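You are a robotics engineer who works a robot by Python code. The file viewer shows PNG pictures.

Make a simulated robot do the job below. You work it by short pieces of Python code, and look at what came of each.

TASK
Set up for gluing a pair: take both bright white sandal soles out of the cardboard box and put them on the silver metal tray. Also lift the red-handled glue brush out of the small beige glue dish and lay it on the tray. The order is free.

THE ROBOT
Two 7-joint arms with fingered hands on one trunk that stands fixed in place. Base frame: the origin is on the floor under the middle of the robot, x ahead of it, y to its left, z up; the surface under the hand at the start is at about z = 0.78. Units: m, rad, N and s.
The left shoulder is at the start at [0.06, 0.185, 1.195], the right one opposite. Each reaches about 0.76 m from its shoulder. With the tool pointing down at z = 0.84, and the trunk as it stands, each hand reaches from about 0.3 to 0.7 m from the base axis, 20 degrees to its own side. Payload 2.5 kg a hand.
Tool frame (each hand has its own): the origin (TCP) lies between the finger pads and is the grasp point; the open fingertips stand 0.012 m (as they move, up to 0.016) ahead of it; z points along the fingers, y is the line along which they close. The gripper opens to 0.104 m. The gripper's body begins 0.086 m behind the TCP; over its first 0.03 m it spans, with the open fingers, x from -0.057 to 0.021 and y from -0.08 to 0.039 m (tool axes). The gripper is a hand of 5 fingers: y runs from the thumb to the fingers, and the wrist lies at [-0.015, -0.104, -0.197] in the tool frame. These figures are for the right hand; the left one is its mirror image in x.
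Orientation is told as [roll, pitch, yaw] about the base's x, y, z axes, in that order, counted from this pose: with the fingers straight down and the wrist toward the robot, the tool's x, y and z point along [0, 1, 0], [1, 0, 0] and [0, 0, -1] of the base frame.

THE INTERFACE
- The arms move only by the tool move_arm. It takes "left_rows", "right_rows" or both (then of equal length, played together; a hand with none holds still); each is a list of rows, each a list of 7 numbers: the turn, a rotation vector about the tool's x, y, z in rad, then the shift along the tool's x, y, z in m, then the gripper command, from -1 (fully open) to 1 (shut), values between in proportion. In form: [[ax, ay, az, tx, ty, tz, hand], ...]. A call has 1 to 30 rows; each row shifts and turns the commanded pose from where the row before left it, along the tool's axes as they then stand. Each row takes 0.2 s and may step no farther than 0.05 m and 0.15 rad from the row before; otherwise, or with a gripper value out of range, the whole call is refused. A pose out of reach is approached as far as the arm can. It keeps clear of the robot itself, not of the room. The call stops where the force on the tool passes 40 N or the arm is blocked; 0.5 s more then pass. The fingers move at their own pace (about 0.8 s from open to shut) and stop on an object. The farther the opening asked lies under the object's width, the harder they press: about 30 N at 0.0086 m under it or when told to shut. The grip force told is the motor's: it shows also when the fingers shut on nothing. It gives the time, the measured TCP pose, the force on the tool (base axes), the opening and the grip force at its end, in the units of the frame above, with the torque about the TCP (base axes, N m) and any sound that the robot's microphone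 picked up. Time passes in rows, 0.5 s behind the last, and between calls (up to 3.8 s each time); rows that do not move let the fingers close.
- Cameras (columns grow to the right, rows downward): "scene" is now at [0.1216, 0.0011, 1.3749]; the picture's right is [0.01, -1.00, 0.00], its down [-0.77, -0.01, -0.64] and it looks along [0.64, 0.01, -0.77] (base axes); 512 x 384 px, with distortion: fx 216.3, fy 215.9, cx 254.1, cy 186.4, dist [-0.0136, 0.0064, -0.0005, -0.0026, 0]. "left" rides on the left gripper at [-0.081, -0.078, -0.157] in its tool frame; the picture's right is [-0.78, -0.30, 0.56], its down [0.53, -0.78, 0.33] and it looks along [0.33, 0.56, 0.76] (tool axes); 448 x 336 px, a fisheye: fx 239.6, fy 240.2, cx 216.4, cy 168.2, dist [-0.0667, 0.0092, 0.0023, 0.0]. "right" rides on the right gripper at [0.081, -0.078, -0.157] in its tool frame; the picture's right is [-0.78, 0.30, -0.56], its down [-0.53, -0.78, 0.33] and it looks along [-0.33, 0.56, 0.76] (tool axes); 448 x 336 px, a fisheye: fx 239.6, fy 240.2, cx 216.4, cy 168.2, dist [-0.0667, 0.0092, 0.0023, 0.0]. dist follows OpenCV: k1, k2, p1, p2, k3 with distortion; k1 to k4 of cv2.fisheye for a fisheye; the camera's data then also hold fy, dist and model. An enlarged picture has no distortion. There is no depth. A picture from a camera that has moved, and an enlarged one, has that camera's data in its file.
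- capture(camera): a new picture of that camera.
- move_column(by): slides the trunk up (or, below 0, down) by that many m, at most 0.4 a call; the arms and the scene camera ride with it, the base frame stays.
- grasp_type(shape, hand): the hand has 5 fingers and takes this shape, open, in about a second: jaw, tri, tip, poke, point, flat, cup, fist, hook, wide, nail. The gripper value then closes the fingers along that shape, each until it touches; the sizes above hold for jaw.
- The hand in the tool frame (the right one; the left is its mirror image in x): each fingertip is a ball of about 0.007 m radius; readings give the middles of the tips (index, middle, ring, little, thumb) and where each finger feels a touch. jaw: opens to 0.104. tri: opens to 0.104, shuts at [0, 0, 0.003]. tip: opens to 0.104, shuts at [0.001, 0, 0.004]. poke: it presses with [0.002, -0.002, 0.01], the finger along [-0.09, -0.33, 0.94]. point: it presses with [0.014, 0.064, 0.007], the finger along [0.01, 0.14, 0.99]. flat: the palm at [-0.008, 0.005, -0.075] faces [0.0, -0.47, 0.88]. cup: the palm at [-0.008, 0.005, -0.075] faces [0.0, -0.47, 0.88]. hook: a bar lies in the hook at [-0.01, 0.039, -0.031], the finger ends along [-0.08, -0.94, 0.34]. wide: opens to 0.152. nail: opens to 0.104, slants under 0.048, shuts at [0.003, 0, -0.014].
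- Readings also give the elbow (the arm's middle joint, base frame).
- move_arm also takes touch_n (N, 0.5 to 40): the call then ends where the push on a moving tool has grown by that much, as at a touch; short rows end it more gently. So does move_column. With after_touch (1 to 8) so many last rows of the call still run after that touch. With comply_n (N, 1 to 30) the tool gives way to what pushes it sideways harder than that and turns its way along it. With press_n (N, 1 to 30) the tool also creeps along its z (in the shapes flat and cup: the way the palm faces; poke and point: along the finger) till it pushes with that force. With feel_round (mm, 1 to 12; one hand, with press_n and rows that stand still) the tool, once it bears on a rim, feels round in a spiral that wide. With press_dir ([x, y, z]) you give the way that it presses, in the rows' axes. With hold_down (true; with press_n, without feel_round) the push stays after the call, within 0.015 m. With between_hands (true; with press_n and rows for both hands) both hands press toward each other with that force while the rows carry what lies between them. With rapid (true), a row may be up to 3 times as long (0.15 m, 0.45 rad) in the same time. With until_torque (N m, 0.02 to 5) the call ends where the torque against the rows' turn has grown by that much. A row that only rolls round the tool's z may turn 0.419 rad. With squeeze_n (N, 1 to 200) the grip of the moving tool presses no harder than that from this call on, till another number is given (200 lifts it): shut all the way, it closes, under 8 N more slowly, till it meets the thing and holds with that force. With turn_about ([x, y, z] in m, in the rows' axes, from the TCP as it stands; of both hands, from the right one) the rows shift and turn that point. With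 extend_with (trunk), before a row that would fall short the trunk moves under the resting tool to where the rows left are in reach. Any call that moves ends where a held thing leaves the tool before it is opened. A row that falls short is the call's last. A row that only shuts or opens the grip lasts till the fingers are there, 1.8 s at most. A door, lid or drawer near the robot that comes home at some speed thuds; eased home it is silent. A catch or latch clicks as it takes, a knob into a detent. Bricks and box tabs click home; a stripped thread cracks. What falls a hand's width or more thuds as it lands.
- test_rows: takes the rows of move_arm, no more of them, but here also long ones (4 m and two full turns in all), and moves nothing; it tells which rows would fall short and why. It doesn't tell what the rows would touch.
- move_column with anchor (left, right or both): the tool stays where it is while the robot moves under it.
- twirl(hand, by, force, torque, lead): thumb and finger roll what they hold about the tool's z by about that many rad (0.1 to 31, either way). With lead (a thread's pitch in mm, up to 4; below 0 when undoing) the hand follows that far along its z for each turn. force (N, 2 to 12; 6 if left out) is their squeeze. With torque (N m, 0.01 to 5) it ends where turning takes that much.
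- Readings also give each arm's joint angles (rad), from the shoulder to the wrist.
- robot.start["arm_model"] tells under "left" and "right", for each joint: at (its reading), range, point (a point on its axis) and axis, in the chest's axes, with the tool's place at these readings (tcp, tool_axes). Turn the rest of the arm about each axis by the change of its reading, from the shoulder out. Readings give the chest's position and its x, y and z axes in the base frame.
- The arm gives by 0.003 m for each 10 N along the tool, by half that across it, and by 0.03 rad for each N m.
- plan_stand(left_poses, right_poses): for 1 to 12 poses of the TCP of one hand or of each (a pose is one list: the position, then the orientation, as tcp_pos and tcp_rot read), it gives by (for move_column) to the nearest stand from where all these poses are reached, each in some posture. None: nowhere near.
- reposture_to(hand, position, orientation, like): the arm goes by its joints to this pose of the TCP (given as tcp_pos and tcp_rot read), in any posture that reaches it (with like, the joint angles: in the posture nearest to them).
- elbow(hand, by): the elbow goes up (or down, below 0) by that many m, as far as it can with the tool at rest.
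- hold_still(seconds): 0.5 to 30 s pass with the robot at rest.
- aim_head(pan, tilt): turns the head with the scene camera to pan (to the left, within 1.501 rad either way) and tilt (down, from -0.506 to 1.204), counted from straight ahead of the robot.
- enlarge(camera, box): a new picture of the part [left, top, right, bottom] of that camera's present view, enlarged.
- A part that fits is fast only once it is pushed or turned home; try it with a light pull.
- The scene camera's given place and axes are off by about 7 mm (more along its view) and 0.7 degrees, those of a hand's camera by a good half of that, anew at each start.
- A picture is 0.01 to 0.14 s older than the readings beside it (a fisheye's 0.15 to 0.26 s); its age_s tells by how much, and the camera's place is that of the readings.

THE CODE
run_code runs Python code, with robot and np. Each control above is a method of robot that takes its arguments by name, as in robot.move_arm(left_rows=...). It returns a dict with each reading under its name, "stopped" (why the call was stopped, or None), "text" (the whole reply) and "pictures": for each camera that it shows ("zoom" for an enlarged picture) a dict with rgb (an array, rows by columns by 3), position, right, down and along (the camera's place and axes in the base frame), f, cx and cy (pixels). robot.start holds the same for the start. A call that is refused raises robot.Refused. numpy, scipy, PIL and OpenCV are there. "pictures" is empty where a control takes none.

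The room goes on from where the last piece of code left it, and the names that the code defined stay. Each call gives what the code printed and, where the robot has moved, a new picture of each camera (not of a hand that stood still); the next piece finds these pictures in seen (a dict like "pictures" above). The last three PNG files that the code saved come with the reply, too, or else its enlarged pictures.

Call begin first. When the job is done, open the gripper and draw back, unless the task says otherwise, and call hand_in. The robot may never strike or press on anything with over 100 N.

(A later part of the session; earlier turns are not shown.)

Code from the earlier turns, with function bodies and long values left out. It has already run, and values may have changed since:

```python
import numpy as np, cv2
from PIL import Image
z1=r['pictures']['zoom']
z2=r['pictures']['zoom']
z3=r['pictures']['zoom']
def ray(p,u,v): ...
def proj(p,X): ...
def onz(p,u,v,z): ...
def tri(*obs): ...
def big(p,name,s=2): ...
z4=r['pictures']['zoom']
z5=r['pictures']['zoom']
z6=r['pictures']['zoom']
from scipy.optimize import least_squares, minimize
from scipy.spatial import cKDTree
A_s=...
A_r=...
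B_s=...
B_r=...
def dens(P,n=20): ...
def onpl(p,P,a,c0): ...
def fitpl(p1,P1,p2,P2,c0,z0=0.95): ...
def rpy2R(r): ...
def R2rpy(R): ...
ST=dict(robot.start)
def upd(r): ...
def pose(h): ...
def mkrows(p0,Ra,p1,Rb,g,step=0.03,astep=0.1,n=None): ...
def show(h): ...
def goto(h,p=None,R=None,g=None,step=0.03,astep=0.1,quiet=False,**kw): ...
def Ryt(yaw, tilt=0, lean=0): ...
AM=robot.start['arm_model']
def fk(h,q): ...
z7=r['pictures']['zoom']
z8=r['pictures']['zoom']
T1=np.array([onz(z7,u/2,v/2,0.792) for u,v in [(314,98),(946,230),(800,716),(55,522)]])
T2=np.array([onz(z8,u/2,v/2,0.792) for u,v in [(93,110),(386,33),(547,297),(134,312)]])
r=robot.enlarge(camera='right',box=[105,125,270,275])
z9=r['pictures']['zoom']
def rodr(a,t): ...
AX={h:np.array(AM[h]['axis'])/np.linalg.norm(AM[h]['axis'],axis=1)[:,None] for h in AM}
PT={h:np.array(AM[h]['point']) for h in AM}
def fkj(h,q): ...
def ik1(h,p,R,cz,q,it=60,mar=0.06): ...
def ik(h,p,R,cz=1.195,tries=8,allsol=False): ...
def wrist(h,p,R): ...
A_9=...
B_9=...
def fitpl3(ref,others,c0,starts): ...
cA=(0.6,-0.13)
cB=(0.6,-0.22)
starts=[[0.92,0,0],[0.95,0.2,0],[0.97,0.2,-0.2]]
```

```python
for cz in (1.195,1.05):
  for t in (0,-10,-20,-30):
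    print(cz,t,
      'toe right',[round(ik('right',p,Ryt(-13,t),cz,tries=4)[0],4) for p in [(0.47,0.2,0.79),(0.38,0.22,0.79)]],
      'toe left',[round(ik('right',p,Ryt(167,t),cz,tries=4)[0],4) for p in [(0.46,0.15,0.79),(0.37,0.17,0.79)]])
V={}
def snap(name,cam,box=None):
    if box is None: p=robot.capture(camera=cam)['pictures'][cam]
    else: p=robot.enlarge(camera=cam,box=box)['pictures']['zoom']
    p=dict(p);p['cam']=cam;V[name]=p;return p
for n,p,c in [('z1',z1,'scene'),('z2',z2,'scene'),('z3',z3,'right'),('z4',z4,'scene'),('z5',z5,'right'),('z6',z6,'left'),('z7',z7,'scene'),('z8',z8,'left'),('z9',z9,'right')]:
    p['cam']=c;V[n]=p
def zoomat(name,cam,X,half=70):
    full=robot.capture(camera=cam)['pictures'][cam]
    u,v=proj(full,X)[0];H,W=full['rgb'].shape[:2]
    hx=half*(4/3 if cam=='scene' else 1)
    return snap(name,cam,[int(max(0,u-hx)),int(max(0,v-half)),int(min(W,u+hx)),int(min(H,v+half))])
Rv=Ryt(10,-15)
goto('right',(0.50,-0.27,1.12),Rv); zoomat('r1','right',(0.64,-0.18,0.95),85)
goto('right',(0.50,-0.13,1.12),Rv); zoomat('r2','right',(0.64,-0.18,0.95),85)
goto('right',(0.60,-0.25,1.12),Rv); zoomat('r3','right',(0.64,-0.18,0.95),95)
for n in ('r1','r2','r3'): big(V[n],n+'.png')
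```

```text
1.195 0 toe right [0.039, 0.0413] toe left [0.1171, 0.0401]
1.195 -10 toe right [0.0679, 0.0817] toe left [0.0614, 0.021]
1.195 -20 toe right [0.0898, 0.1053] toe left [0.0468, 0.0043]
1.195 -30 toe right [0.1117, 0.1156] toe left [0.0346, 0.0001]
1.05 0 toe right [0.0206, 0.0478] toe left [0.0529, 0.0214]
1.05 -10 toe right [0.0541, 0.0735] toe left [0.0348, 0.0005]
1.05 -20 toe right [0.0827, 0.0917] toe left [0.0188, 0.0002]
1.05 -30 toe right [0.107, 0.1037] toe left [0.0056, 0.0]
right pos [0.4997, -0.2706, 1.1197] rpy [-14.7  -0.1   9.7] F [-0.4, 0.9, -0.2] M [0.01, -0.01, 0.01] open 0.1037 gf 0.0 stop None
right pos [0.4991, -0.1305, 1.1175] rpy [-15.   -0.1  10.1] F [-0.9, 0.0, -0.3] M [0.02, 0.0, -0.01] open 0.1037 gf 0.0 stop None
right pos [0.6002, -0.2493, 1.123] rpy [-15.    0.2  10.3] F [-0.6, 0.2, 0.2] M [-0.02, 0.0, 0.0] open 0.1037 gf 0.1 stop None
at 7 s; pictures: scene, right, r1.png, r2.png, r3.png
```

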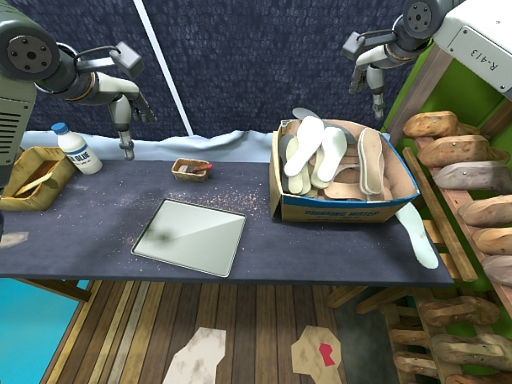

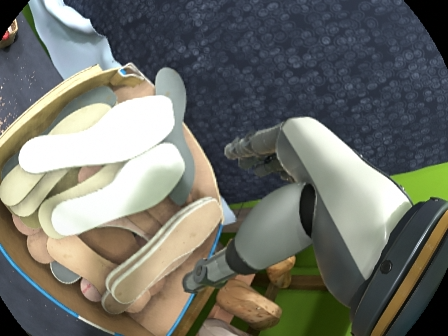

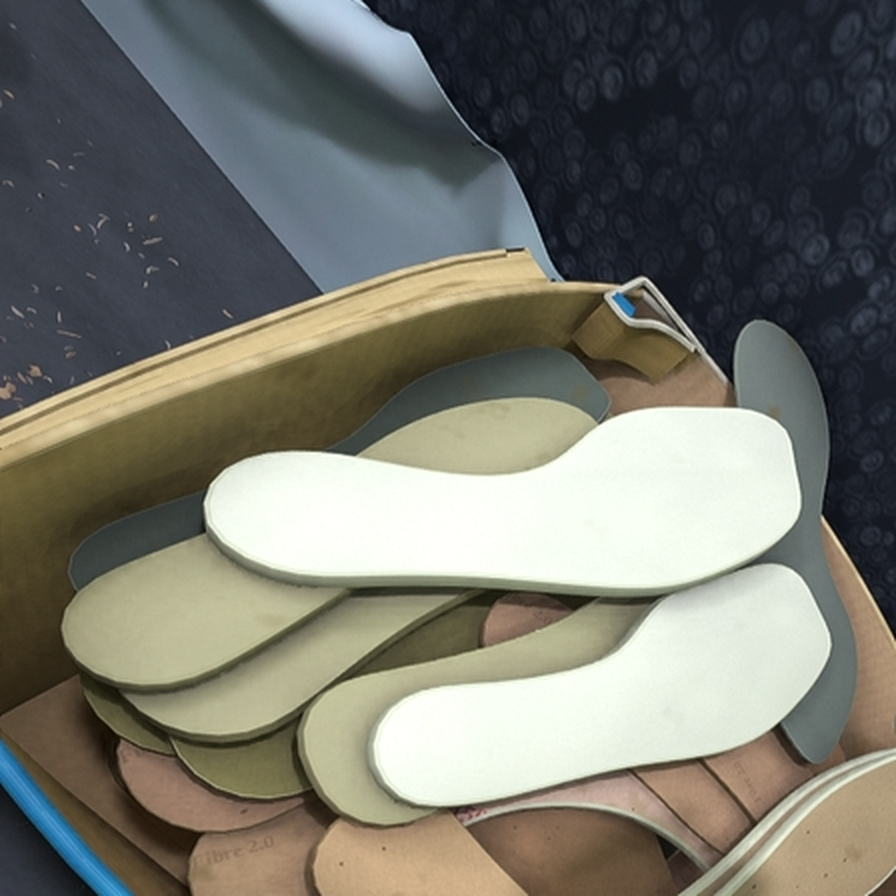

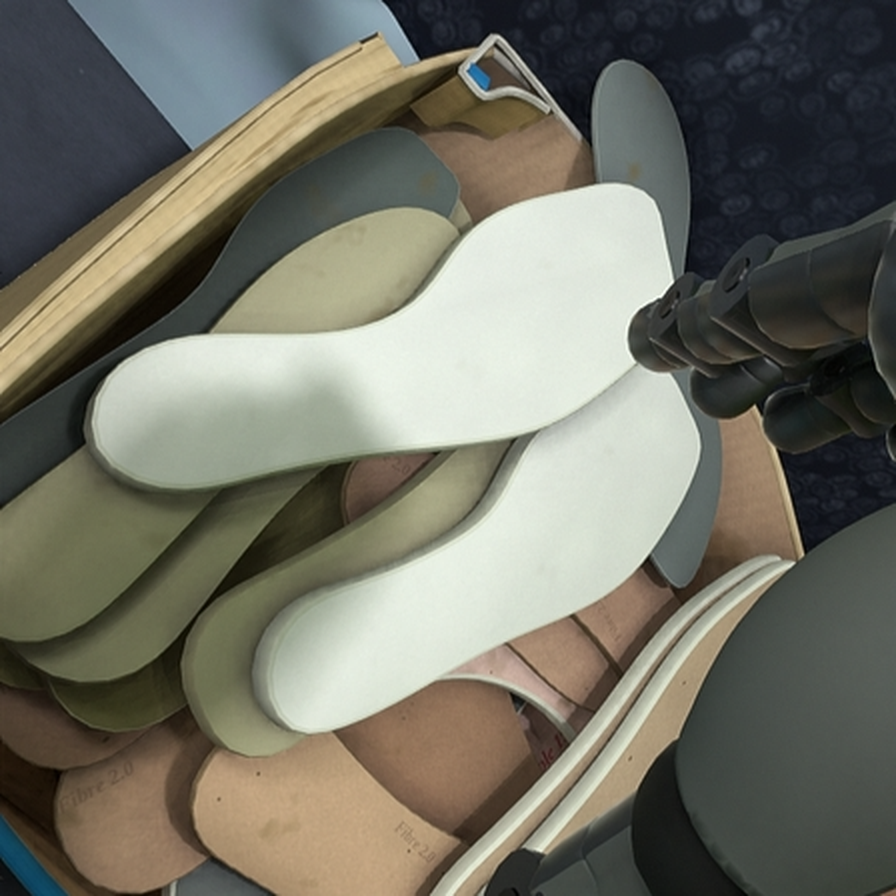

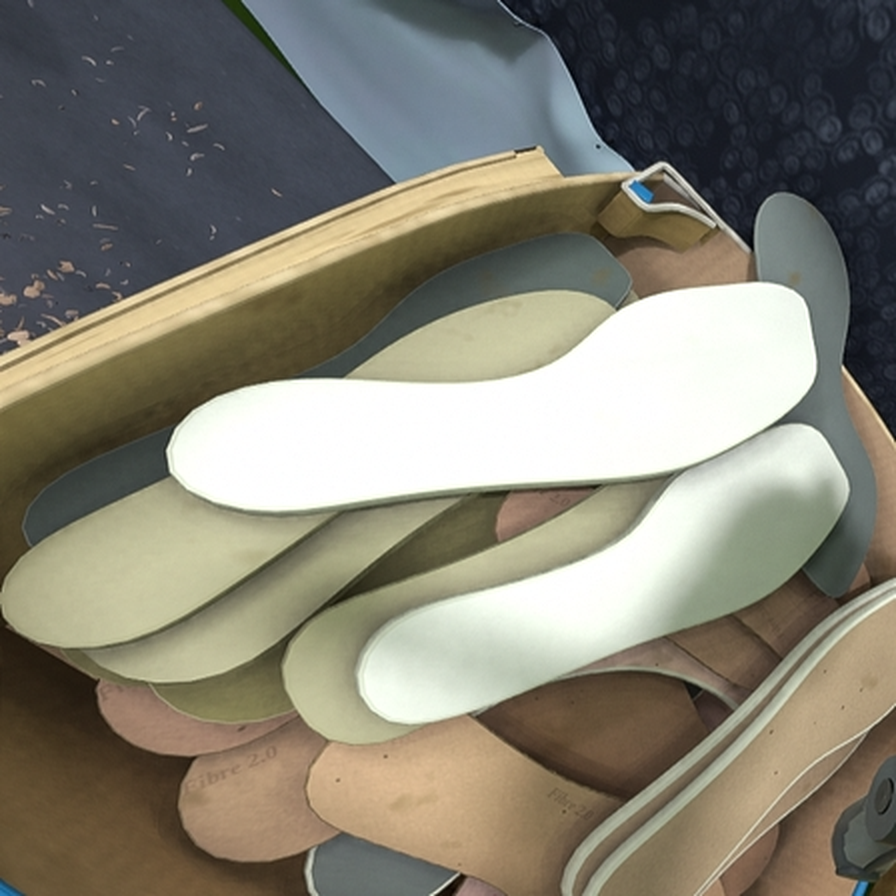

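```python
feats=[
 {'z4':(232,158),'z5':(452,62),'z9':(635,82),'r1':(623,304),'r2':(479,76),'r3':(641,191)},
 {'z4':(397,90),'z5':(671,116),'r1':(775,411),'r2':(633,170),'r3':(795,278)},
 {'z4':(282,250),'z5':(434,189),'z9':(578,167),'r1':(583,390),'r2':(429,182),'r3':(602,274)},
 {'z4':(93,234),'z5':(346,26),'r1':(474,144),'r3':(598,146)},
 {'z5':(392,834),'z9':(165,684),'r1':(385,848),'r2':(259,773),'r3':(383,764)},
 {'z9':(107,694),'r1':(342,863),'r2':(217,792),'r3':(336,781)},
 {'z5':(318,53),'z9':(535,16),'r1':(515,251),'r2':(368,40),'r3':(525,151),'z4':(168,204)},
 {'z9':(155,762),'r2':(270,829),'r3':(397,803)},
 {'z4':(766,622),'z5':(606,868),'z9':(318,866),'r2':(416,842),'r3':(571,806)},
 {'z7':(314,98),'z8':(93,110)},{'z7':(946,230),'z8':(386,33)},{'z7':(800,716),'z8':(547,297)},{'z7':(55,522),'z8':(134,312)},
 {'z7':(918,489),'z8':(486,152)},
 {'z2':(372,446),'z6':(347,553)},{'z2':(434,410),'z6':(391,481)},{'z2':(556,396),'z6':(527,386)},{'z2':(596,412),'z6':(597,377)},{'z2':(803,676),'z6':(588,874)},{'z2':(294,624),'z6':(390,776)},
]
feats=[{k:(v[0]/2-0.25,v[1]/2-0.25) for k,v in f.items()} for f in feats]
CAL={c:np.zeros(6) for c in ('scene','right','left')}
def cor(p,cal=None):
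    c=(cal or CAL)[p['cam']];M=np.array([p['right'],p['down'],p['along']]).T
    q=dict(p);q['position']=np.array(p['position'])+M@c[:3];M2=M@cv2.Rodrigues(c[3:])[0]
    q['right'],q['down'],q['along']=M2.T;return q
def ba(feats,verbose=True):
    def res(x,ret=False):
        cal={'scene':x[:6],'right':x[6:12],'left':x[12:18]}
        C={n:cor(V[n],cal) for n in {k for f in feats for k in f}}
        out=[];Xs=[]
        for f in feats:
            rs=[ray(C[n],*uv) for n,uv in f.items()]
            A=np.zeros((3,3));b=np.zeros(3)
            for o,d in rs: M=np.eye(3)-np.outer(d,d);A+=M;b+=M@o
            X=np.linalg.solve(A,b);e=[]
            for o,d in rs: e.append(np.cross(d,(X-o)/np.linalg.norm(X-o))/0.0018)
            out+=e;Xs.append((X,np.linalg.norm(e,axis=1).round(1)))
        if ret:return Xs
        pr=np.r_[x[:3]/[.004,.004,.007],x[3:6]/0.008,x[6:9]/.003,x[9:12]/0.005,x[12:15]/.003,x[15:18]/0.005]
        return np.r_[np.concatenate(out),pr]
    o=least_squares(res,np.zeros(18),x_scale=0.003,loss='soft_l1',f_scale=2)
    CAL.update({'scene':o.x[:6],'right':o.x[6:12],'left':o.x[12:18]})
    if verbose:
        print(CAL)
        for X,e in res(o.x,True):print(X,e)
ba(feats)
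```

```text
{'scene': array([-0.0026,  0.0013, -0.0089,  0.0049, -0.0062, -0.009 ]), 'right': array([-0.0003, -0.001 ,  0.0002, -0.0037, -0.0114, -0.0036]), 'left': array([-0.0063,  0.0051, -0.0008, -0.0055, -0.0004,  0.0011])}
[ 0.7707 -0.0857  0.9326] [ 0.6  3.6  2.3 10.2  2.4  5.3]
[ 0.8261 -0.1693  0.9331] [1.3 3.8 8.8 1.9 5.3]
[ 0.731  -0.1077  0.9127] [0.4 5.  6.2 9.1 2.8 6.2]
[ 0.7812 -0.0282  0.8981] [ 9.6 13.1 29.1 25. ]
[ 0.51   -0.2102  0.8949] [1.3 1.4 5.6 4.1 4.6]
[ 0.4979 -0.2045  0.888 ] [1.2 5.2 4.5 4.7]
[ 0.7256 -0.0501  0.9377] [ 2.5  2.8 10.7  6.2  4.8  2.8]
[ 0.5    -0.2262  0.8923] [2.1 2.2 1.8]
[ 0.5325 -0.2851  0.8894] [2.2 2.9 2.5 1.2 3. ]
[0.5406 0.3125 0.8008] [1.4 2.2]
[0.4817 0.0354 0.7965] [0.4 0.6]
[0.29   0.0762 0.7892] [0.5 0.6]
[0.3507 0.3591 0.7913] [0.5 0.8]
[0.3759 0.0407 0.7821] [0.4 0.6]
[0.6434 0.2627 0.819 ] [0.5 0.8]
[0.6465 0.2453 0.8293] [0.3 0.5]
[0.642  0.2111 0.8399] [0.4 0.6]
[0.6334 0.1987 0.8435] [0.4 0.7]
[0.553  0.1908 0.8412] [40.8 64.5]
[0.6099 0.2834 0.7869] [0.3 0.5]
at 7 s; pictures: none, as the robot has not moved
```

```python
upd(robot.hold_still(seconds=1.0));show('right')
zoomat('r3b','right',(0.64,-0.18,0.95),95)
for n in ('r3','r3b'): print({a:b for a,b in V[n].items() if a!='rgb'})
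big(V['r3b'],'a.png')
```

```text
right pos [0.6001, -0.249, 1.123] rpy [-14.9   0.   10.2] F [0.6, -0.6, 0.0] M [0.04, 0.0, -0.01] open 0.1037 gf 0.1 stop None
{'position': array([ 0.5025, -0.1453,  1.2514]), 'right': array([ 0.4001, -0.5438,  0.7377]), 'down': array([-0.6571, -0.7313, -0.1827]), 'along': array([ 0.6389, -0.4116, -0.65  ]), 'f': 327.3, 'cx': 467.4, 'cy': 246.6, 'age_s': 0.244, 'cam': 'right'}
{'position': array([ 0.502 , -0.1449,  1.2507]), 'right': array([ 0.3989, -0.5429,  0.739 ]), 'down': array([-0.6574, -0.7312, -0.1822]), 'along': array([ 0.6393, -0.4131, -0.6486]), 'f': 327.3, 'cx': 467.4, 'cy': 246.6, 'age_s': 0.246, 'cam': 'right'}
at 8 s; pictures: scene, a.png
```

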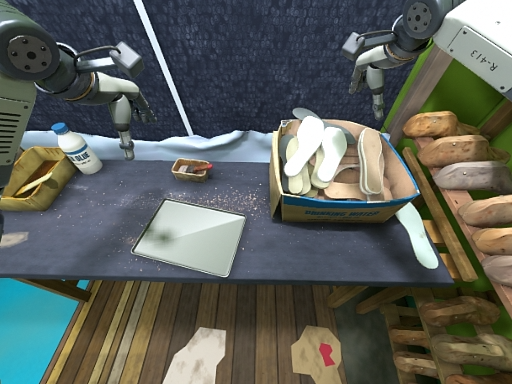

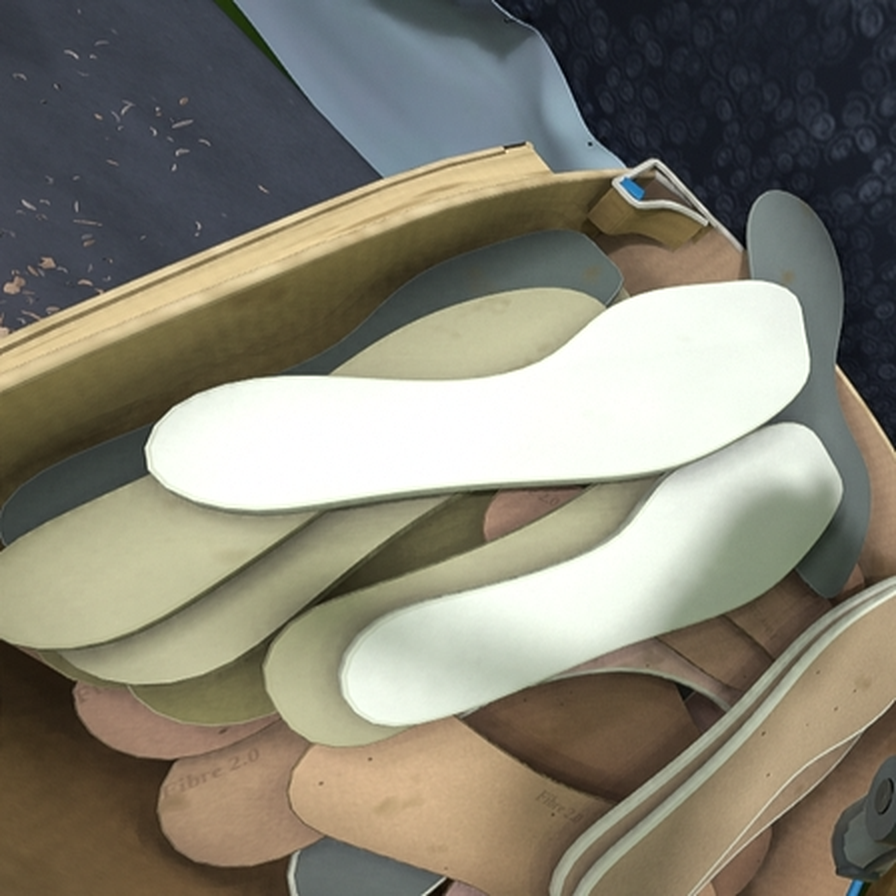

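```python
def settle(t=0.6): return upd(robot.hold_still(seconds=t))
goto('right',(0.50,-0.27,1.12),Rv); settle(); zoomat('r1b','right',(0.64,-0.18,0.93),85)
goto('right',(0.52,-0.11,1.12),Rv); settle(); zoomat('r2b','right',(0.64,-0.18,0.93),85)
goto('right',(0.50,-0.22,1.15),Ryt(-20,0)); settle(); zoomat('r4b','right',(0.64,-0.18,0.93),85)
for n in ('r1b','r2b','r4b'): big(V[n],n+'.png')
```

```text
right pos [0.4997, -0.271, 1.1188] rpy [-15.   -0.2   9.7] F [-1.2, -0.5, -0.4] M [0.04, 0.02, -0.04] open 0.1037 gf 0.1 stop None
right pos [0.5224, -0.1109, 1.1189] rpy [-15.1   0.1   9.7] F [-0.2, 0.0, -0.3] M [-0.02, 0.0, -0.01] open 0.1037 gf 0.2 stop None
right pos [0.4976, -0.2181, 1.1493] rpy [ -0.1   0.2 -20.2] F [-0.3, -0.3, 0.4] M [0.0, -0.01, 0.04] open 0.1037 gf 0.0 stop None
at 14 s; pictures: scene, right, r1b.png, r2b.png, r4b.png
```

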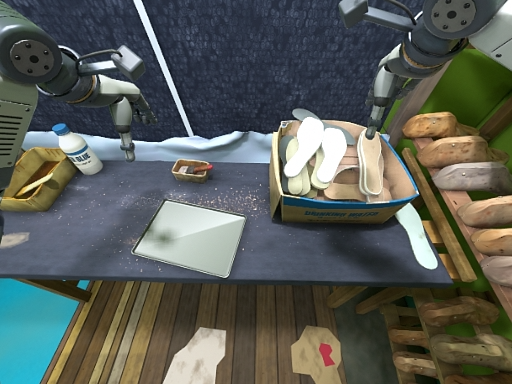

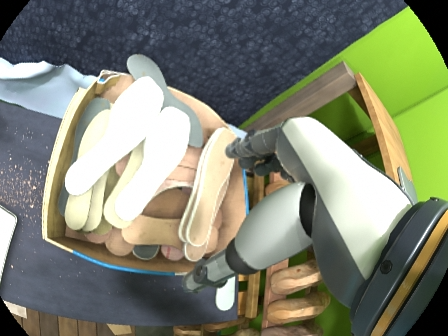

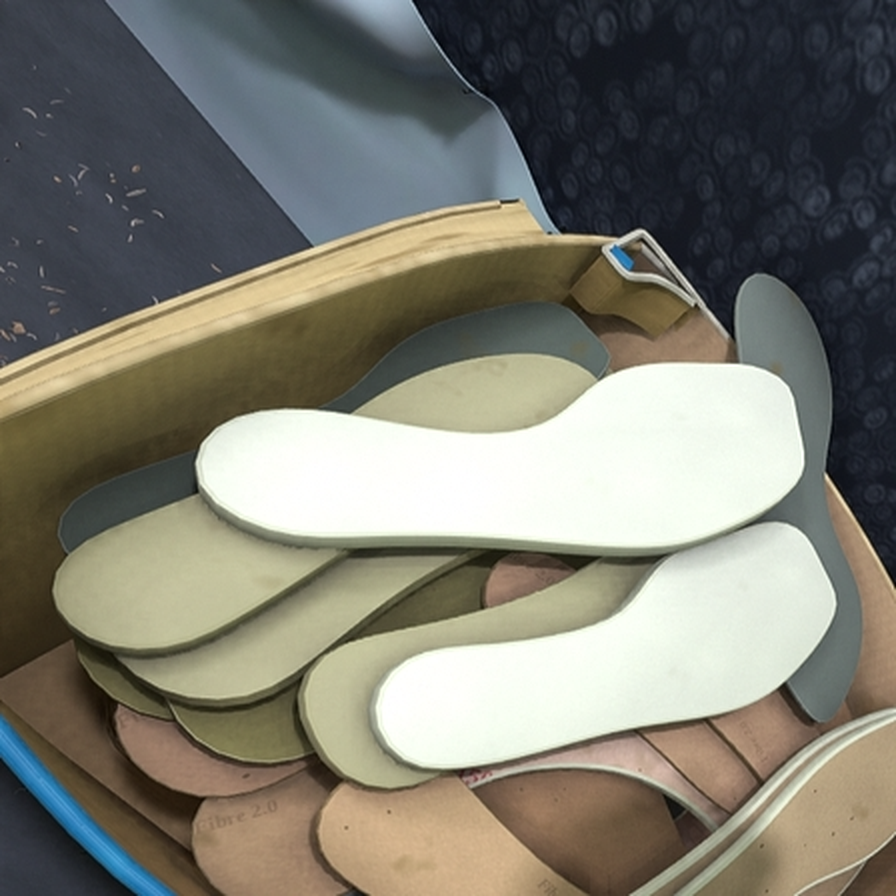

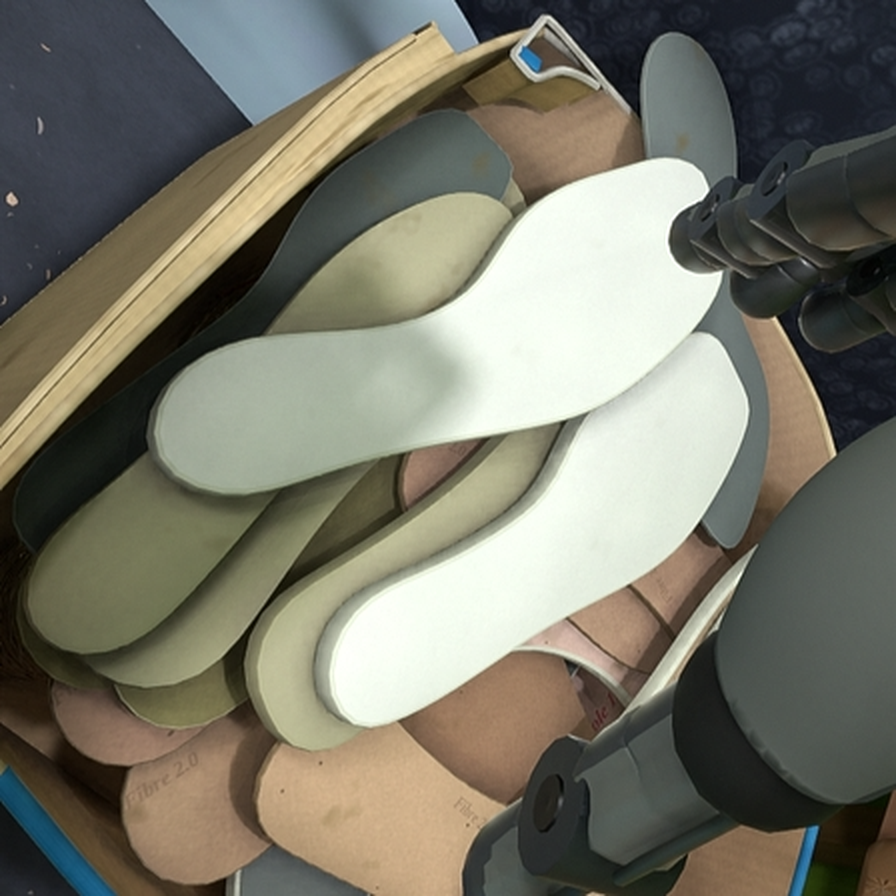

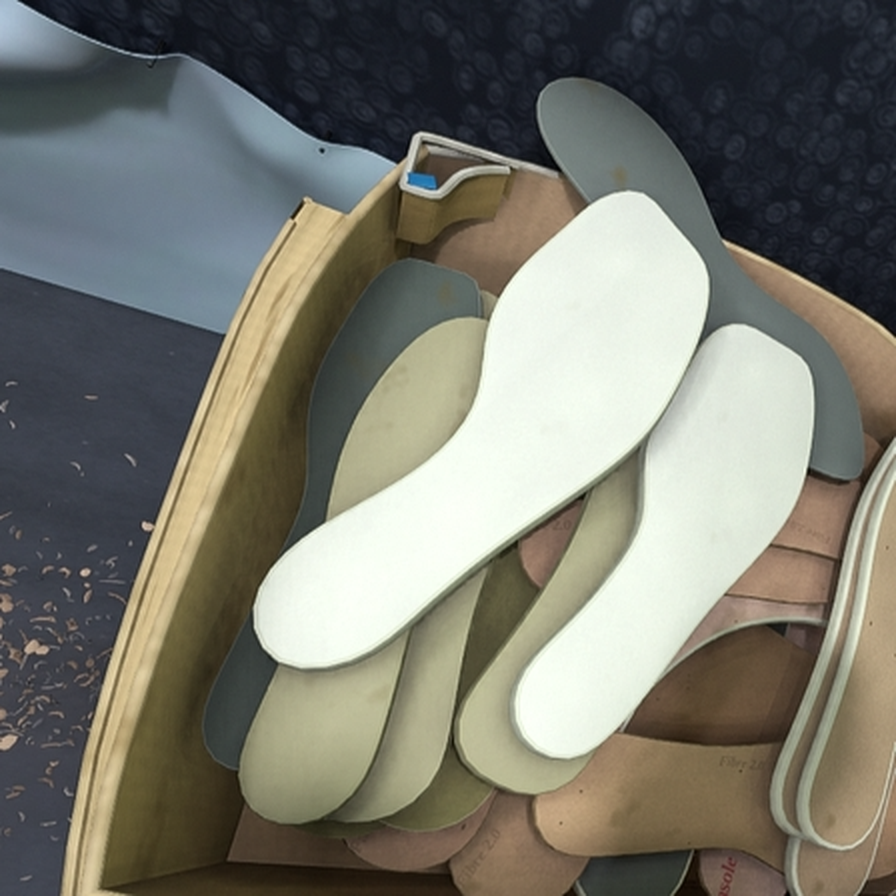

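```python
feats0=[
 {'z4':(232,158),'z5':(452,62),'r1b':(621,257),'r2b':(530,59),'r3b':(632,187),'r4b':(422,181)},
 {'z4':(397,90),'z5':(671,116),'r1b':(775,367),'r2b':(682,141),'r3b':(788,277),'r4b':(620,175)},
 {'z4':(282,250),'z5':(434,189),'r1b':(580,347),'r2b':(482,161),'r3b':(593,271),'r4b':(446,294)},
 {'z4':(93,234),'z5':(346,26),'r3b':(590,144),'r4b':(322,151)},
 {'z5':(392,834),'r1b':(392,814),'r2b':(323,791),'r3b':(366,767),'r4b':(582,809)},
 {'r1b':(347,828),'r2b':(280,810),'r3b':(319,784),'r4b':(550,819)},
 {'z5':(318,53),'r1b':(509,203),'r2b':(422,29),'r3b':(515,147),'z4':(168,204),'r4b':(298,208)},
 {'z4':(766,622),'z5':(606,868),'r2b':(476,816),'r3b':(560,808),'r4b':(741,763)},
 {'z7':(314,98),'z8':(93,110)},{'z7':(946,230),'z8':(386,33)},{'z7':(800,716),'z8':(547,297)},{'z7':(55,522),'z8':(134,312)},
 {'z7':(918,489),'z8':(486,152)},
 {'z2':(372,446),'z6':(347,553)},{'z2':(434,410),'z6':(391,481)},{'z2':(556,396),'z6':(527,386)},{'z2':(596,412),'z6':(597,377)},{'z2':(294,624),'z6':(390,776)},
]
feats=[{k:(v[0]/2-0.25,v[1]/2-0.25) for k,v in f.items()} for f in feats0]
ba(feats)
A_1=np.array([(197,465),(208,437),(240,414),(290,409),(350,414),(420,428),(490,434),(540,424),(575,400),(610,374),(660,364),(740,364),(775,377),(797,415),(804,460),(790,490),(750,520),(700,538),(640,548),(560,543),(470,536),(390,537),(320,537),(260,527),(218,500)])/2
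A_2=np.array([(157,425),(170,388),(205,355),(255,338),(330,332),(400,323),(450,302),(485,262),(515,217),(560,187),(620,168),(665,158),(695,167),(718,285),(700,325),(660,367),(600,403),(540,422),(450,438),(370,458),(300,480),(245,493),(200,487),(168,462)])/2
A_4=np.array([(255,610),(268,572),(310,535),(370,497),(430,460),(467,415),(483,365),(492,310),(525,262),(575,218),(612,193),(645,194),(682,232),(706,268),(708,310),(688,370),(650,430),(600,472),(540,516),(480,562),(420,612),(370,650),(325,666),(285,662),(262,640)])/2
A_3=np.array([(147,450),(160,420),(200,392),(260,377),(340,376),(420,380),(490,376),(545,360),(585,327),(625,300),(690,286),(760,281),(793,291),(806,330),(808,378),(785,412),(735,443),(670,469),(590,479),(490,484),(400,495),(310,507),(240,509),(185,497),(156,475)])/2
B_1=np.array([(378,710),(390,675),(425,653),(480,645),(550,636),(605,620),(640,590),(670,557),(720,537),(770,522),(800,530),(825,568),(836,605),(820,645),(780,685),(730,711),(660,725),(580,741),(500,760),(445,769),(405,760),(384,738)])/2
B_2=np.array([(331,672),(340,630),(375,592),(440,558),(510,520),(550,482),(570,437),(590,412),(650,372),(695,333),(720,345),(746,395),(748,425),(728,475),(692,530),(640,577),(570,615),(500,660),(440,698),(395,723),(360,724),(338,703)])/2
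B_4=np.array([(515,705),(528,668),(570,622),(615,572),(641,520),(645,470),(652,432),(690,368),(712,332),(738,324),(775,340),(803,362),(814,410),(808,470),(785,522),(745,572),(700,622),(660,678),(620,725),(585,753),(550,755),(524,737)])/2
B_3=np.array([(348,680),(360,643),(400,610),(470,590),(550,567),(612,537),(642,502),(668,475),(730,448),(785,423),(810,428),(835,465),(843,495),(825,535),(790,575),(740,607),(660,635),(580,670),(500,703),(440,722),(395,724),(362,708)])/2
C=lambda n:cor(V[n])
aA,e=fitpl3((C('r4b'),A_4),[(C('z4'),A_s),(C('z5'),A_r),(C('r1b'),A_1),(C('r2b'),A_2),(C('r3b'),A_3)],cA,starts[:2]);print(aA,e)
aB,e=fitpl3((C('r4b'),B_4),[(C('z4'),B_s),(C('z5'),B_r),(C('r1b'),B_1),(C('r2b'),B_2),(C('r3b'),B_3)],cB,starts[:2]);print(aB,e)
XA=onpl(C('r4b'),A_4,aA,cA);XB=onpl(C('r4b'),B_4,aB,cB)
print(XA);print(XB)
```

```text
{'scene': array([-0.0016, -0.0043, -0.0032,  0.0005,  0.0017, -0.0119]), 'right': array([ 0.001 ,  0.0075,  0.0055,  0.0083, -0.0143,  0.0023]), 'left': array([-0.0006,  0.0018,  0.0003, -0.0016, -0.0009, -0.0021])}
[ 0.7475 -0.0886  0.9506] [0.9 0.9 1.4 1.8 0.7 1.1]
[ 0.7927 -0.1654  0.9568] [0.5 1.4 2.  0.8 0.4 1.4]
[ 0.711  -0.1088  0.9295] [0.4 0.8 1.3 1.6 1.4 1. ]
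[ 0.8325 -0.0325  0.8432] [0.3 0.6 0.5 0.6]
[ 0.5007 -0.2076  0.9195] [2.9 1.6 3.8 5.6 4.6]
[ 0.4913 -0.2014  0.9111] [2.1 5.6 3.  5.7]
[ 0.7087 -0.0546  0.9523] [1.  3.3 3.  0.4 2.1 1.6]
[ 0.5286 -0.2825  0.9008] [0.9 1.4 0.9 0.5 0.9]
[0.5441 0.3045 0.7992] [0.9 1.4]
[0.485  0.0289 0.7969] [0.7 0.9]
[0.2946 0.0697 0.7902] [0.4 0.5]
[0.3548 0.3498 0.7924] [0.8 1.1]
[0.3799 0.0344 0.7829] [0.2 0.3]
[0.6484 0.2559 0.8147] [0.1 0.1]
[0.6514 0.2384 0.8253] [0.1 0.1]
[0.6465 0.2042 0.8366] [0.  0.1]
[0.6375 0.1917 0.8406] [0.1 0.2]
[0.6144 0.2762 0.7833] [0.2 0.2]
[ 0.9408  0.1125 -0.1571] 1.3031531145592783
[0.9408 0.1293 0.0518] 1.4206436493521313
[[ 0.5539 -0.0819  0.9281]
 [ 0.5682 -0.082   0.9297]
 [ 0.5843 -0.0907  0.9329]
 [ 0.603  -0.1055  0.9373]
 [ 0.6226 -0.1215  0.942 ]
 [ 0.6451 -0.1299  0.9459]
 [ 0.6689 -0.1307  0.9487]
 [ 0.6953 -0.1285  0.9513]
 [ 0.7227 -0.1359  0.9556]
 [ 0.7527 -0.1509  0.9613]
 [ 0.7723 -0.1636  0.9655]
 [ 0.7777 -0.1778  0.9683]
 [ 0.7632 -0.1977  0.9698]
 [ 0.7475 -0.2117  0.9703]
 [ 0.7251 -0.2161  0.9684]
 [ 0.6911 -0.2122  0.964 ]
 [ 0.6571 -0.2009  0.9584]
 [ 0.6325 -0.1842  0.953 ]
 [ 0.6081 -0.1653  0.9473]
 [ 0.5847 -0.1479  0.9419]
 [ 0.5616 -0.1323  0.9368]
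 [ 0.5449 -0.1198  0.933 ]
 [ 0.5372 -0.1075  0.9302]
 [ 0.537  -0.0954  0.9283]
 [ 0.5437 -0.0868  0.9277]]
[[ 0.5321 -0.1727  0.9344]
 [ 0.5471 -0.1743  0.9363]
 [ 0.5685 -0.1863  0.9384]
 [ 0.5937 -0.2002  0.941 ]
 [ 0.6196 -0.2069  0.944 ]
 [ 0.6429 -0.2043  0.9471]
 [ 0.6618 -0.204   0.9496]
 [ 0.6999 -0.2157  0.9539]
 [ 0.723  -0.2231  0.9565]
 [ 0.7332 -0.2354  0.9572]
 [ 0.7333 -0.2564  0.9561]
 [ 0.7278 -0.2738  0.9545]
 [ 0.7036 -0.2839  0.9509]
 [ 0.6699 -0.2852  0.9464]
 [ 0.6391 -0.2765  0.9429]
 [ 0.6089 -0.2596  0.9399]
 [ 0.5807 -0.2418  0.9371]
 [ 0.5528 -0.2281  0.9342]
 [ 0.5307 -0.2148  0.9321]
 [ 0.5177 -0.2029  0.931 ]
 [ 0.5152 -0.1896  0.9314]
 [ 0.5206 -0.1786  0.9326]]
at 14 s; pictures: none, as the robot has not moved
```

```python
goto('left',(0.60,0.30,1.0),Ryt(0,0)); settle(); zoomat('l1','left',(0.65,0.22,0.82),45); snap('l1f','left')
goto('left',(0.62,0.19,1.0),Ryt(0,0)); settle(); zoomat('l2','left',(0.65,0.22,0.82),50); snap('l2f','left')
goto('left',(0.62,0.30,0.98),Ryt(-25,0)); settle(); zoomat('l3','left',(0.65,0.22,0.82),55); snap('l3f','left')
for n in ('l1','l2','l3'): big(V[n],n+'.png')
```

```text
left pos [0.6017, 0.3005, 1.0018] rpy [ 0.1  0.1 -0.1] F [-0.3, -0.3, 0.5] M [0.02, -0.01, 0.02] open 0.1035 gf 0.1 stop None
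left pos [0.6188, 0.1885, 0.9988] rpy [0.2 0.1 0.1] F [-0.5, -0.1, 0.1] M [0.01, 0.01, 0.0] open 0.1035 gf 0.0 stop None
left pos [0.6213, 0.3014, 0.9797] rpy [ -0.2  -0.1 -25.1] F [0.2, -0.1, -0.4] M [0.03, 0.01, 0.02] open 0.1035 gf 0.0 stop None
at 20 s; pictures: scene, left, l1.png, l2.png, l3.png
```

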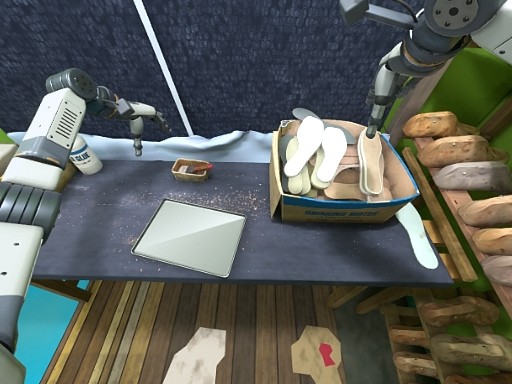

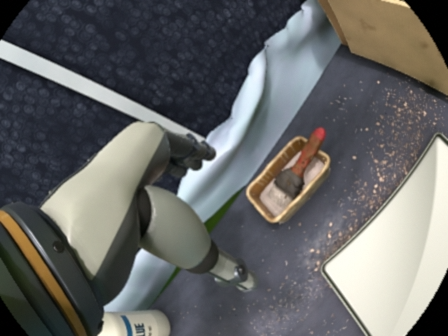

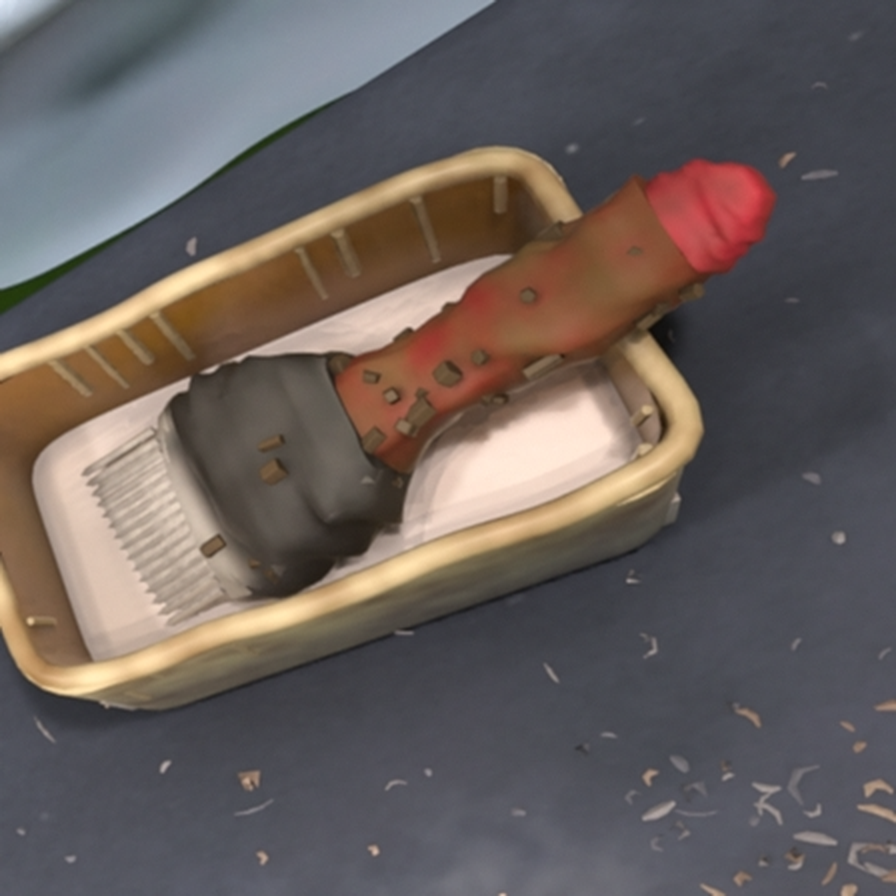

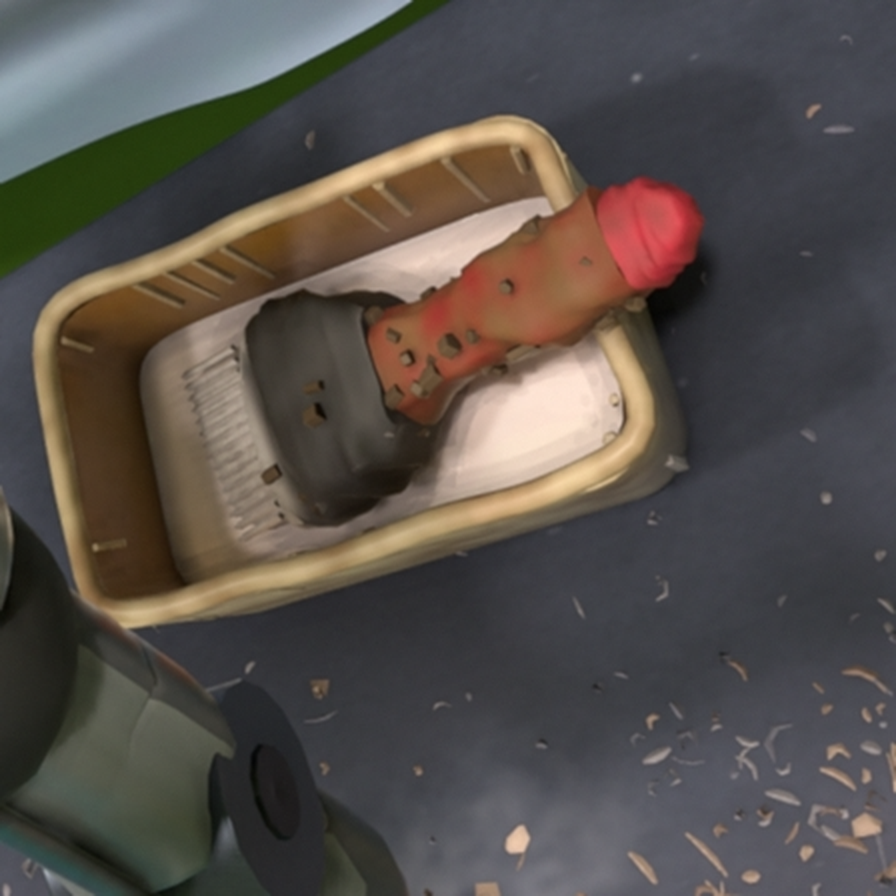

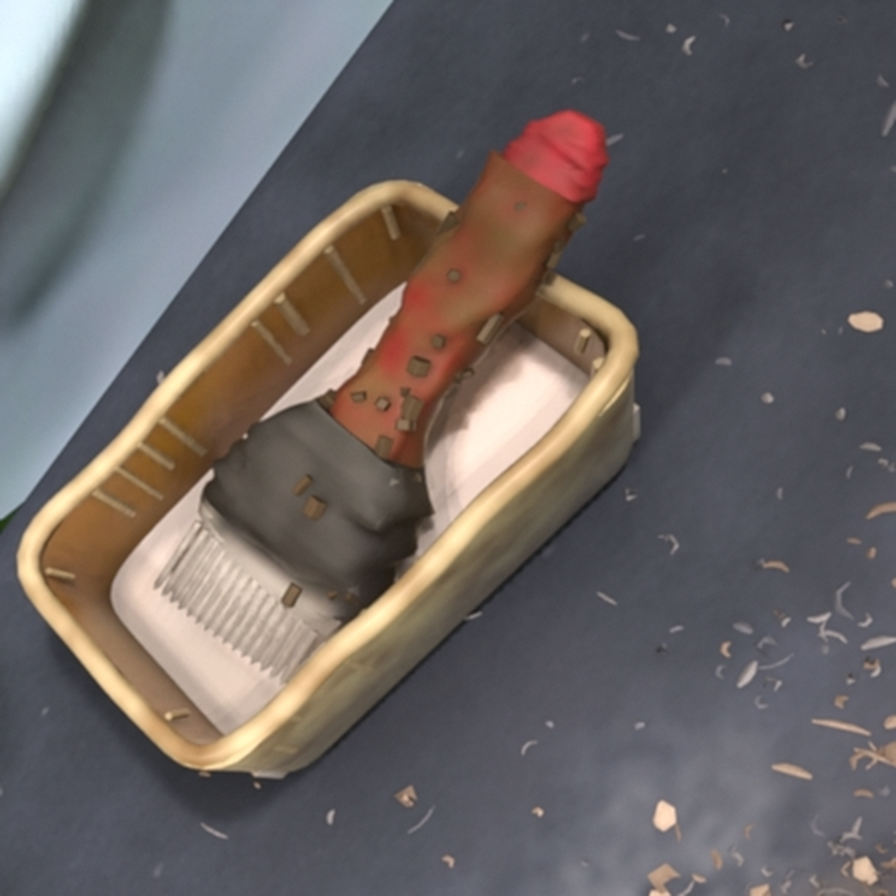

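```python
feats0=feats0[:13]+[
 {'z2':(372,446),'z6':(347,553),'l1':(212,545),'l2':(272,472),'l3':(292,595)},
 {'z2':(434,410),'z6':(391,481),'l1':(273,471),'l2':(314,414),'l3':(315,507)},
 {'z2':(556,396),'z6':(527,386),'l1':(446,373),'l2':(448,346),'l3':(419,365)},
 {'z2':(596,412),'z6':(597,377),'l1':(543,366),'l3':(489,327)},
 {'z6':(582,315),'l1':(528,295),'l2':(506,287),'l3':(454,275)},
 {'z6':(657,274),'l1':(634,251),'l2':(586,261),'l3':(520,206)},
 {'z6':(252,492),'l1':(86,472),'l2':(184,374),'l3':(157,583)},
 {'l1':(170,622),'l2':(240,537),'l3':(284,682)},
 {'z2':(294,624),'z6':(390,776),'l1':(249,779),'l2':(319,688),'l3':(405,797)},
 {'z2':(176,752),'z6':(588,874),'l2':(517,839),'l3':(666,815)},
 {'z6':(869,197),'l1':(787,159),'l2':(813,111)},
 {'z6':(880,534),'l1':(838,537),'l2':(826,497),'l3':(767,398)},
]
feats=[{k:(v[0]/2-0.25,v[1]/2-0.25) for k,v in f.items()} for f in feats0]
ba(feats)
def tri2(**kw): return tri(*[(C(n),u/2-.25,v/2-.25) for n,(u,v) in kw.items()])
print('tip',tri2(l1=(745,195),l2=(678,222),l3=(574,128),z6=(738,222),z2=(738,366)))
print('cap centre',tri2(l1=(700,218),l2=(640,236),l3=(553,165),z6=(708,245),z2=(712,372)))
print('mid centre',tri2(l1=(520,315),l2=(500,303),l3=(460,300),z6=(580,335),z2=(590,392)))
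```

```text
{'scene': array([-0.0028, -0.0041, -0.0038, -0.    ,  0.0026, -0.0122]), 'right': array([ 0.0009,  0.0071,  0.0057,  0.0078, -0.0148,  0.0019]), 'left': array([ 0.0021, -0.0007, -0.0025, -0.0067, -0.0121,  0.0022])}
[ 0.7478 -0.0883  0.95  ] [1.1 0.9 1.4 1.9 0.7 1.2]
[ 0.7929 -0.1652  0.9563] [0.6 1.3 2.  0.8 0.4 1.5]
[ 0.7113 -0.1085  0.9289] [0.4 0.7 1.3 1.6 1.3 1. ]
[ 0.833  -0.0321  0.8423] [0.3 0.6 0.5 0.6]
[ 0.5008 -0.2074  0.9193] [3.  1.6 3.8 5.5 4.5]
[ 0.4914 -0.2012  0.9109] [2.1 5.7 3.  5.7]
[ 0.7091 -0.0543  0.9516] [1.  3.3 2.7 0.4 2.  1.6]
[ 0.5288 -0.2825  0.9001] [0.9 1.4 1.  0.6 0.8]
[0.5465 0.3084 0.7944] [0.3 0.4]
[0.4859 0.0298 0.7941] [0.8 1.2]
[0.2943 0.0706 0.7884] [0.4 0.5]
[0.354  0.3517 0.7923] [1.7 2.4]
[0.3801 0.0352 0.7803] [0.1 0.1]
[0.653  0.2602 0.8085] [0.6 0.2 0.6 0.7 0.4]
[0.6558 0.2422 0.8196] [0.6 0.  0.5 0.7 0.3]
[0.6512 0.2074 0.8306] [0.3 0.4 0.7 0.7 0.2]
[0.6427 0.1946 0.8339] [0.2 0.5 0.2 0.4]
[0.6523 0.1901 0.84  ] [0.2 0.4 0.3 0.1]
[0.6476 0.1739 0.8453] [0.2 0.4 0.2 0.4]
[0.6849 0.2764 0.7987] [0.8 0.5 0.3 0.4]
[0.6465 0.2768 0.7996] [0.4 0.2 0.5]
[0.6178 0.2812 0.7777] [1.5 0.1 0.7 1.4 1.3]
[0.5688 0.2587 0.7976] [21.6 11.2 19.7 11.3]
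[0.6766 0.1335 0.7761] [0.1 0.2 0.3]
[0.6095 0.1689 0.7762] [0.3 0.3 0.6 0.2]
tip (array([0.6456, 0.1569, 0.8485]), [0.0003, 0.0011, 0.0009, 0.0004, 0.0005])
cap centre (array([0.647 , 0.1638, 0.8453]), [0.0003, 0.0003, 0.0003, 0.0005, 0.0007])
mid centre (array([0.6504, 0.1938, 0.8362]), [0.0015, 0.001, 0.0008, 0.0013, 0.0038])
at 20 s; pictures: none, as the robot has not moved
```

```python
from scipy.ndimage import distance_transform_edt, map_coordinates
aA,e=fitpl3((C('r4b'),A_4),[(C('z4'),A_s),(C('z5'),A_r),(C('r1b'),A_1),(C('r2b'),A_2),(C('r3b'),A_3)],cA,[aA]);print(aA,e)
aB,e=fitpl3((C('r4b'),B_4),[(C('z4'),B_s),(C('z5'),B_r),(C('r1b'),B_1),(C('r2b'),B_2),(C('r3b'),B_3)],cB,[aB]);print(aB,e)
XA=onpl(C('r4b'),A_4,aA,cA);XB=onpl(C('r4b'),B_4,aB,cB)
def soleframe(X,a):
    n=np.array([-a[1],-a[2],1]);n/=np.linalg.norm(n)
    e1=np.cross([0,1,0],n);e1/=np.linalg.norm(e1);e2=np.cross(n,e1)
    P=np.c_[(X-X[0])@e1,(X-X[0])@e2];m=cv2.moments((P*1000).astype(np.float32))
    c=np.array([m['m10'],m['m01']])/m['m00']/1000;th=0.5*np.arctan2(2*m['mu11'],m['mu20']-m['mu02'])
    ex=np.cos(th)*e1+np.sin(th)*e2;M=np.array([ex,np.cross(n,ex),n]).T;o=X[0]+c[0]*e1+c[1]*e2
    return o,M,((X-o)@M)[:,:2]
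oA,MA,PA=soleframe(XA,aA);oB,MB,PB=soleframe(XB,aB)
print(oA,MA,oB,MB,sep='\n')
for P in (PA,PB):
    D=dens(P,50);print('len',D[:,0].min(),D[:,0].max())
    for x in np.arange(-0.12,0.11,0.01):
        s=D[abs(D[:,0]-x)<0.001,1]
        if len(s):print(' %.2f: %.3f %.3f w %.3f'%(x,s.min(),s.max(),np.ptp(s)),end=';')
    print()
PBr=np.array([(-.066,-.008),(-.05,-.013),(-.02,-.013),(0.005,-.012),(0.015,-.023),(0.04,-.024),(0.067,-.02),(0.067,.02),(0.04,.024),(0.015,.023),(0.005,.012),(-.02,.013),(-.05,.013),(-.066,.008)])
def sdf(P):
    im=np.zeros((800,800),np.uint8);cv2.fillPoly(im,[np.round(P*1000+400).astype(np.int32)],1)
    return (distance_transform_edt(1-im)-distance_transform_edt(im))/1000
PS=PA;SD=sdf(PS);DS=dens(PS,3);DB=dens(PBr,4)
def r2(t):return np.array([[np.cos(t),-np.sin(t)],[np.sin(t),np.cos(t)]])
def tf(P,x):return P@r2(x[2]).T+x[:2]
def dist(P,x):Q=(P-x[:2])@r2(x[2]);return map_coordinates(SD,[Q[:,1]*1000+400,Q[:,0]*1000+400],order=1,mode='nearest')
def clear(x):
    a,b,c=tf(DS,x[:3]),tf(DS,x[3:6]),tf(DB,x[6:]);al=np.vstack([a,b,c])
    return np.r_[0.139-abs(al[:,0]),0.094-abs(al[:,1]),dist(a,x[3:6]),dist(c,x[:3]),dist(c,x[3:6])]
rng=np.random.default_rng(1);LAY={}
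for nm,(t1,t2) in {'same':(0,0),'opp1':(0,np.pi),'opp2':(np.pi,0)}.items():
    best=None
    for k in range(25):
        x0=np.array([0,rng.uniform(.0,.05),t1,0,rng.uniform(-.05,-.01),t2,rng.uniform(-.06,.06),rng.choice([-.07,0,.07]),rng.choice([0,np.pi])])
        o=minimize(lambda x:np.log(np.exp(-clear(x)/0.0015).sum()),x0,method='BFGS',options=dict(maxiter=80,eps=2e-4))
        if best is None or clear(o.x).min()>clear(best).min():best=o.x
    LAY[nm]=best;print(nm,best,clear(best).min())
im=np.full((3*420,600,3),255,np.uint8)
for i,(nm,x) in enumerate(LAY.items()):
    f=lambda P:np.round(P*[2000,-2000]+[300,210+420*i]).astype(np.int32)
    cv2.polylines(im,[f(np.array([(-.139,-.094),(.139,-.094),(.139,.094),(-.139,.094)])),f(tf(DS,x[:3])),f(tf(DS,x[3:6])),f(tf(DB,x[6:]))],True,(0,0,0),1)
Image.fromarray(im).save('lay.png')
```

```text
[ 0.9403  0.1162 -0.1555] 1.3339724713087615
[0.9402 0.1283 0.0461] 1.4278820366373874
[ 0.6627 -0.1556  0.9516]
[[ 0.912   0.394  -0.1141]
 [-0.3758  0.914   0.1527]
 [ 0.1644 -0.0964  0.9817]]
[ 0.634  -0.2326  0.944 ]
[[ 0.9444  0.3033 -0.1271]
 [-0.311   0.9493 -0.0457]
 [ 0.1068  0.0827  0.9908]]
len -0.14102901621898337 0.11571706177102327
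 -0.12: -0.013 0.032 w 0.044; -0.11: -0.015 0.032 w 0.047; -0.10: -0.018 0.031 w 0.048; -0.09: -0.020 0.028 w 0.048; -0.08: -0.022 0.025 w 0.047; -0.07: -0.024 0.022 w 0.047; -0.06: -0.026 0.020 w 0.046; -0.05: -0.029 0.017 w 0.046; -0.04: -0.032 0.017 w 0.049; -0.03: -0.034 0.017 w 0.052; -0.02: -0.037 0.020 w 0.057; -0.01: -0.039 0.024 w 0.063; -0.00: -0.041 0.028 w 0.070; 0.01: -0.043 0.034 w 0.077; 0.02: -0.043 0.038 w 0.082; 0.03: -0.043 0.039 w 0.082; 0.04: -0.042 0.041 w 0.083; 0.05: -0.041 0.041 w 0.083; 0.06: -0.039 0.041 w 0.079; 0.07: -0.036 0.040 w 0.076; 0.08: -0.033 0.039 w 0.072; 0.09: -0.027 0.038 w 0.065; 0.10: -0.021 0.036 w 0.057;
len -0.12678701164772233 0.1026321300693275
 -0.12: -0.009 0.022 w 0.031; -0.11: -0.013 0.027 w 0.040; -0.10: -0.016 0.028 w 0.045; -0.09: -0.019 0.026 w 0.045; -0.08: -0.021 0.025 w 0.046; -0.07: -0.022 0.023 w 0.045; -0.06: -0.024 0.021 w 0.044; -0.05: -0.025 0.019 w 0.044; -0.04: -0.027 0.019 w 0.046; -0.03: -0.030 0.020 w 0.050; -0.02: -0.032 0.021 w 0.054; -0.01: -0.035 0.026 w 0.060; -0.00: -0.037 0.030 w 0.067; 0.01: -0.039 0.034 w 0.072; 0.02: -0.040 0.036 w 0.076; 0.03: -0.040 0.036 w 0.076; 0.04: -0.039 0.037 w 0.076; 0.05: -0.039 0.037 w 0.075; 0.06: -0.035 0.037 w 0.072; 0.07: -0.032 0.037 w 0.069; 0.08: -0.028 0.037 w 0.065; 0.09: -0.021 0.033 w 0.054; 0.10: -0.012 0.020 w 0.032;
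same [ 0.0162 -0.0294 -0.2553  0.013   0.0501 -0.0487 -0.0652 -0.0653  2.9032] 0.003933687123224561
opp1 [ 0.006  -0.0253 -0.0385 -0.0046  0.0474  3.1111 -0.067  -0.0708  3.0009] 0.0022670363013745087
opp2 [-0.0056  0.0192  3.3759  0.0143 -0.0494  0.2259 -0.0662  0.0694  3.3009] 0.0032966394855767477
at 20 s; pictures: lay.png
```

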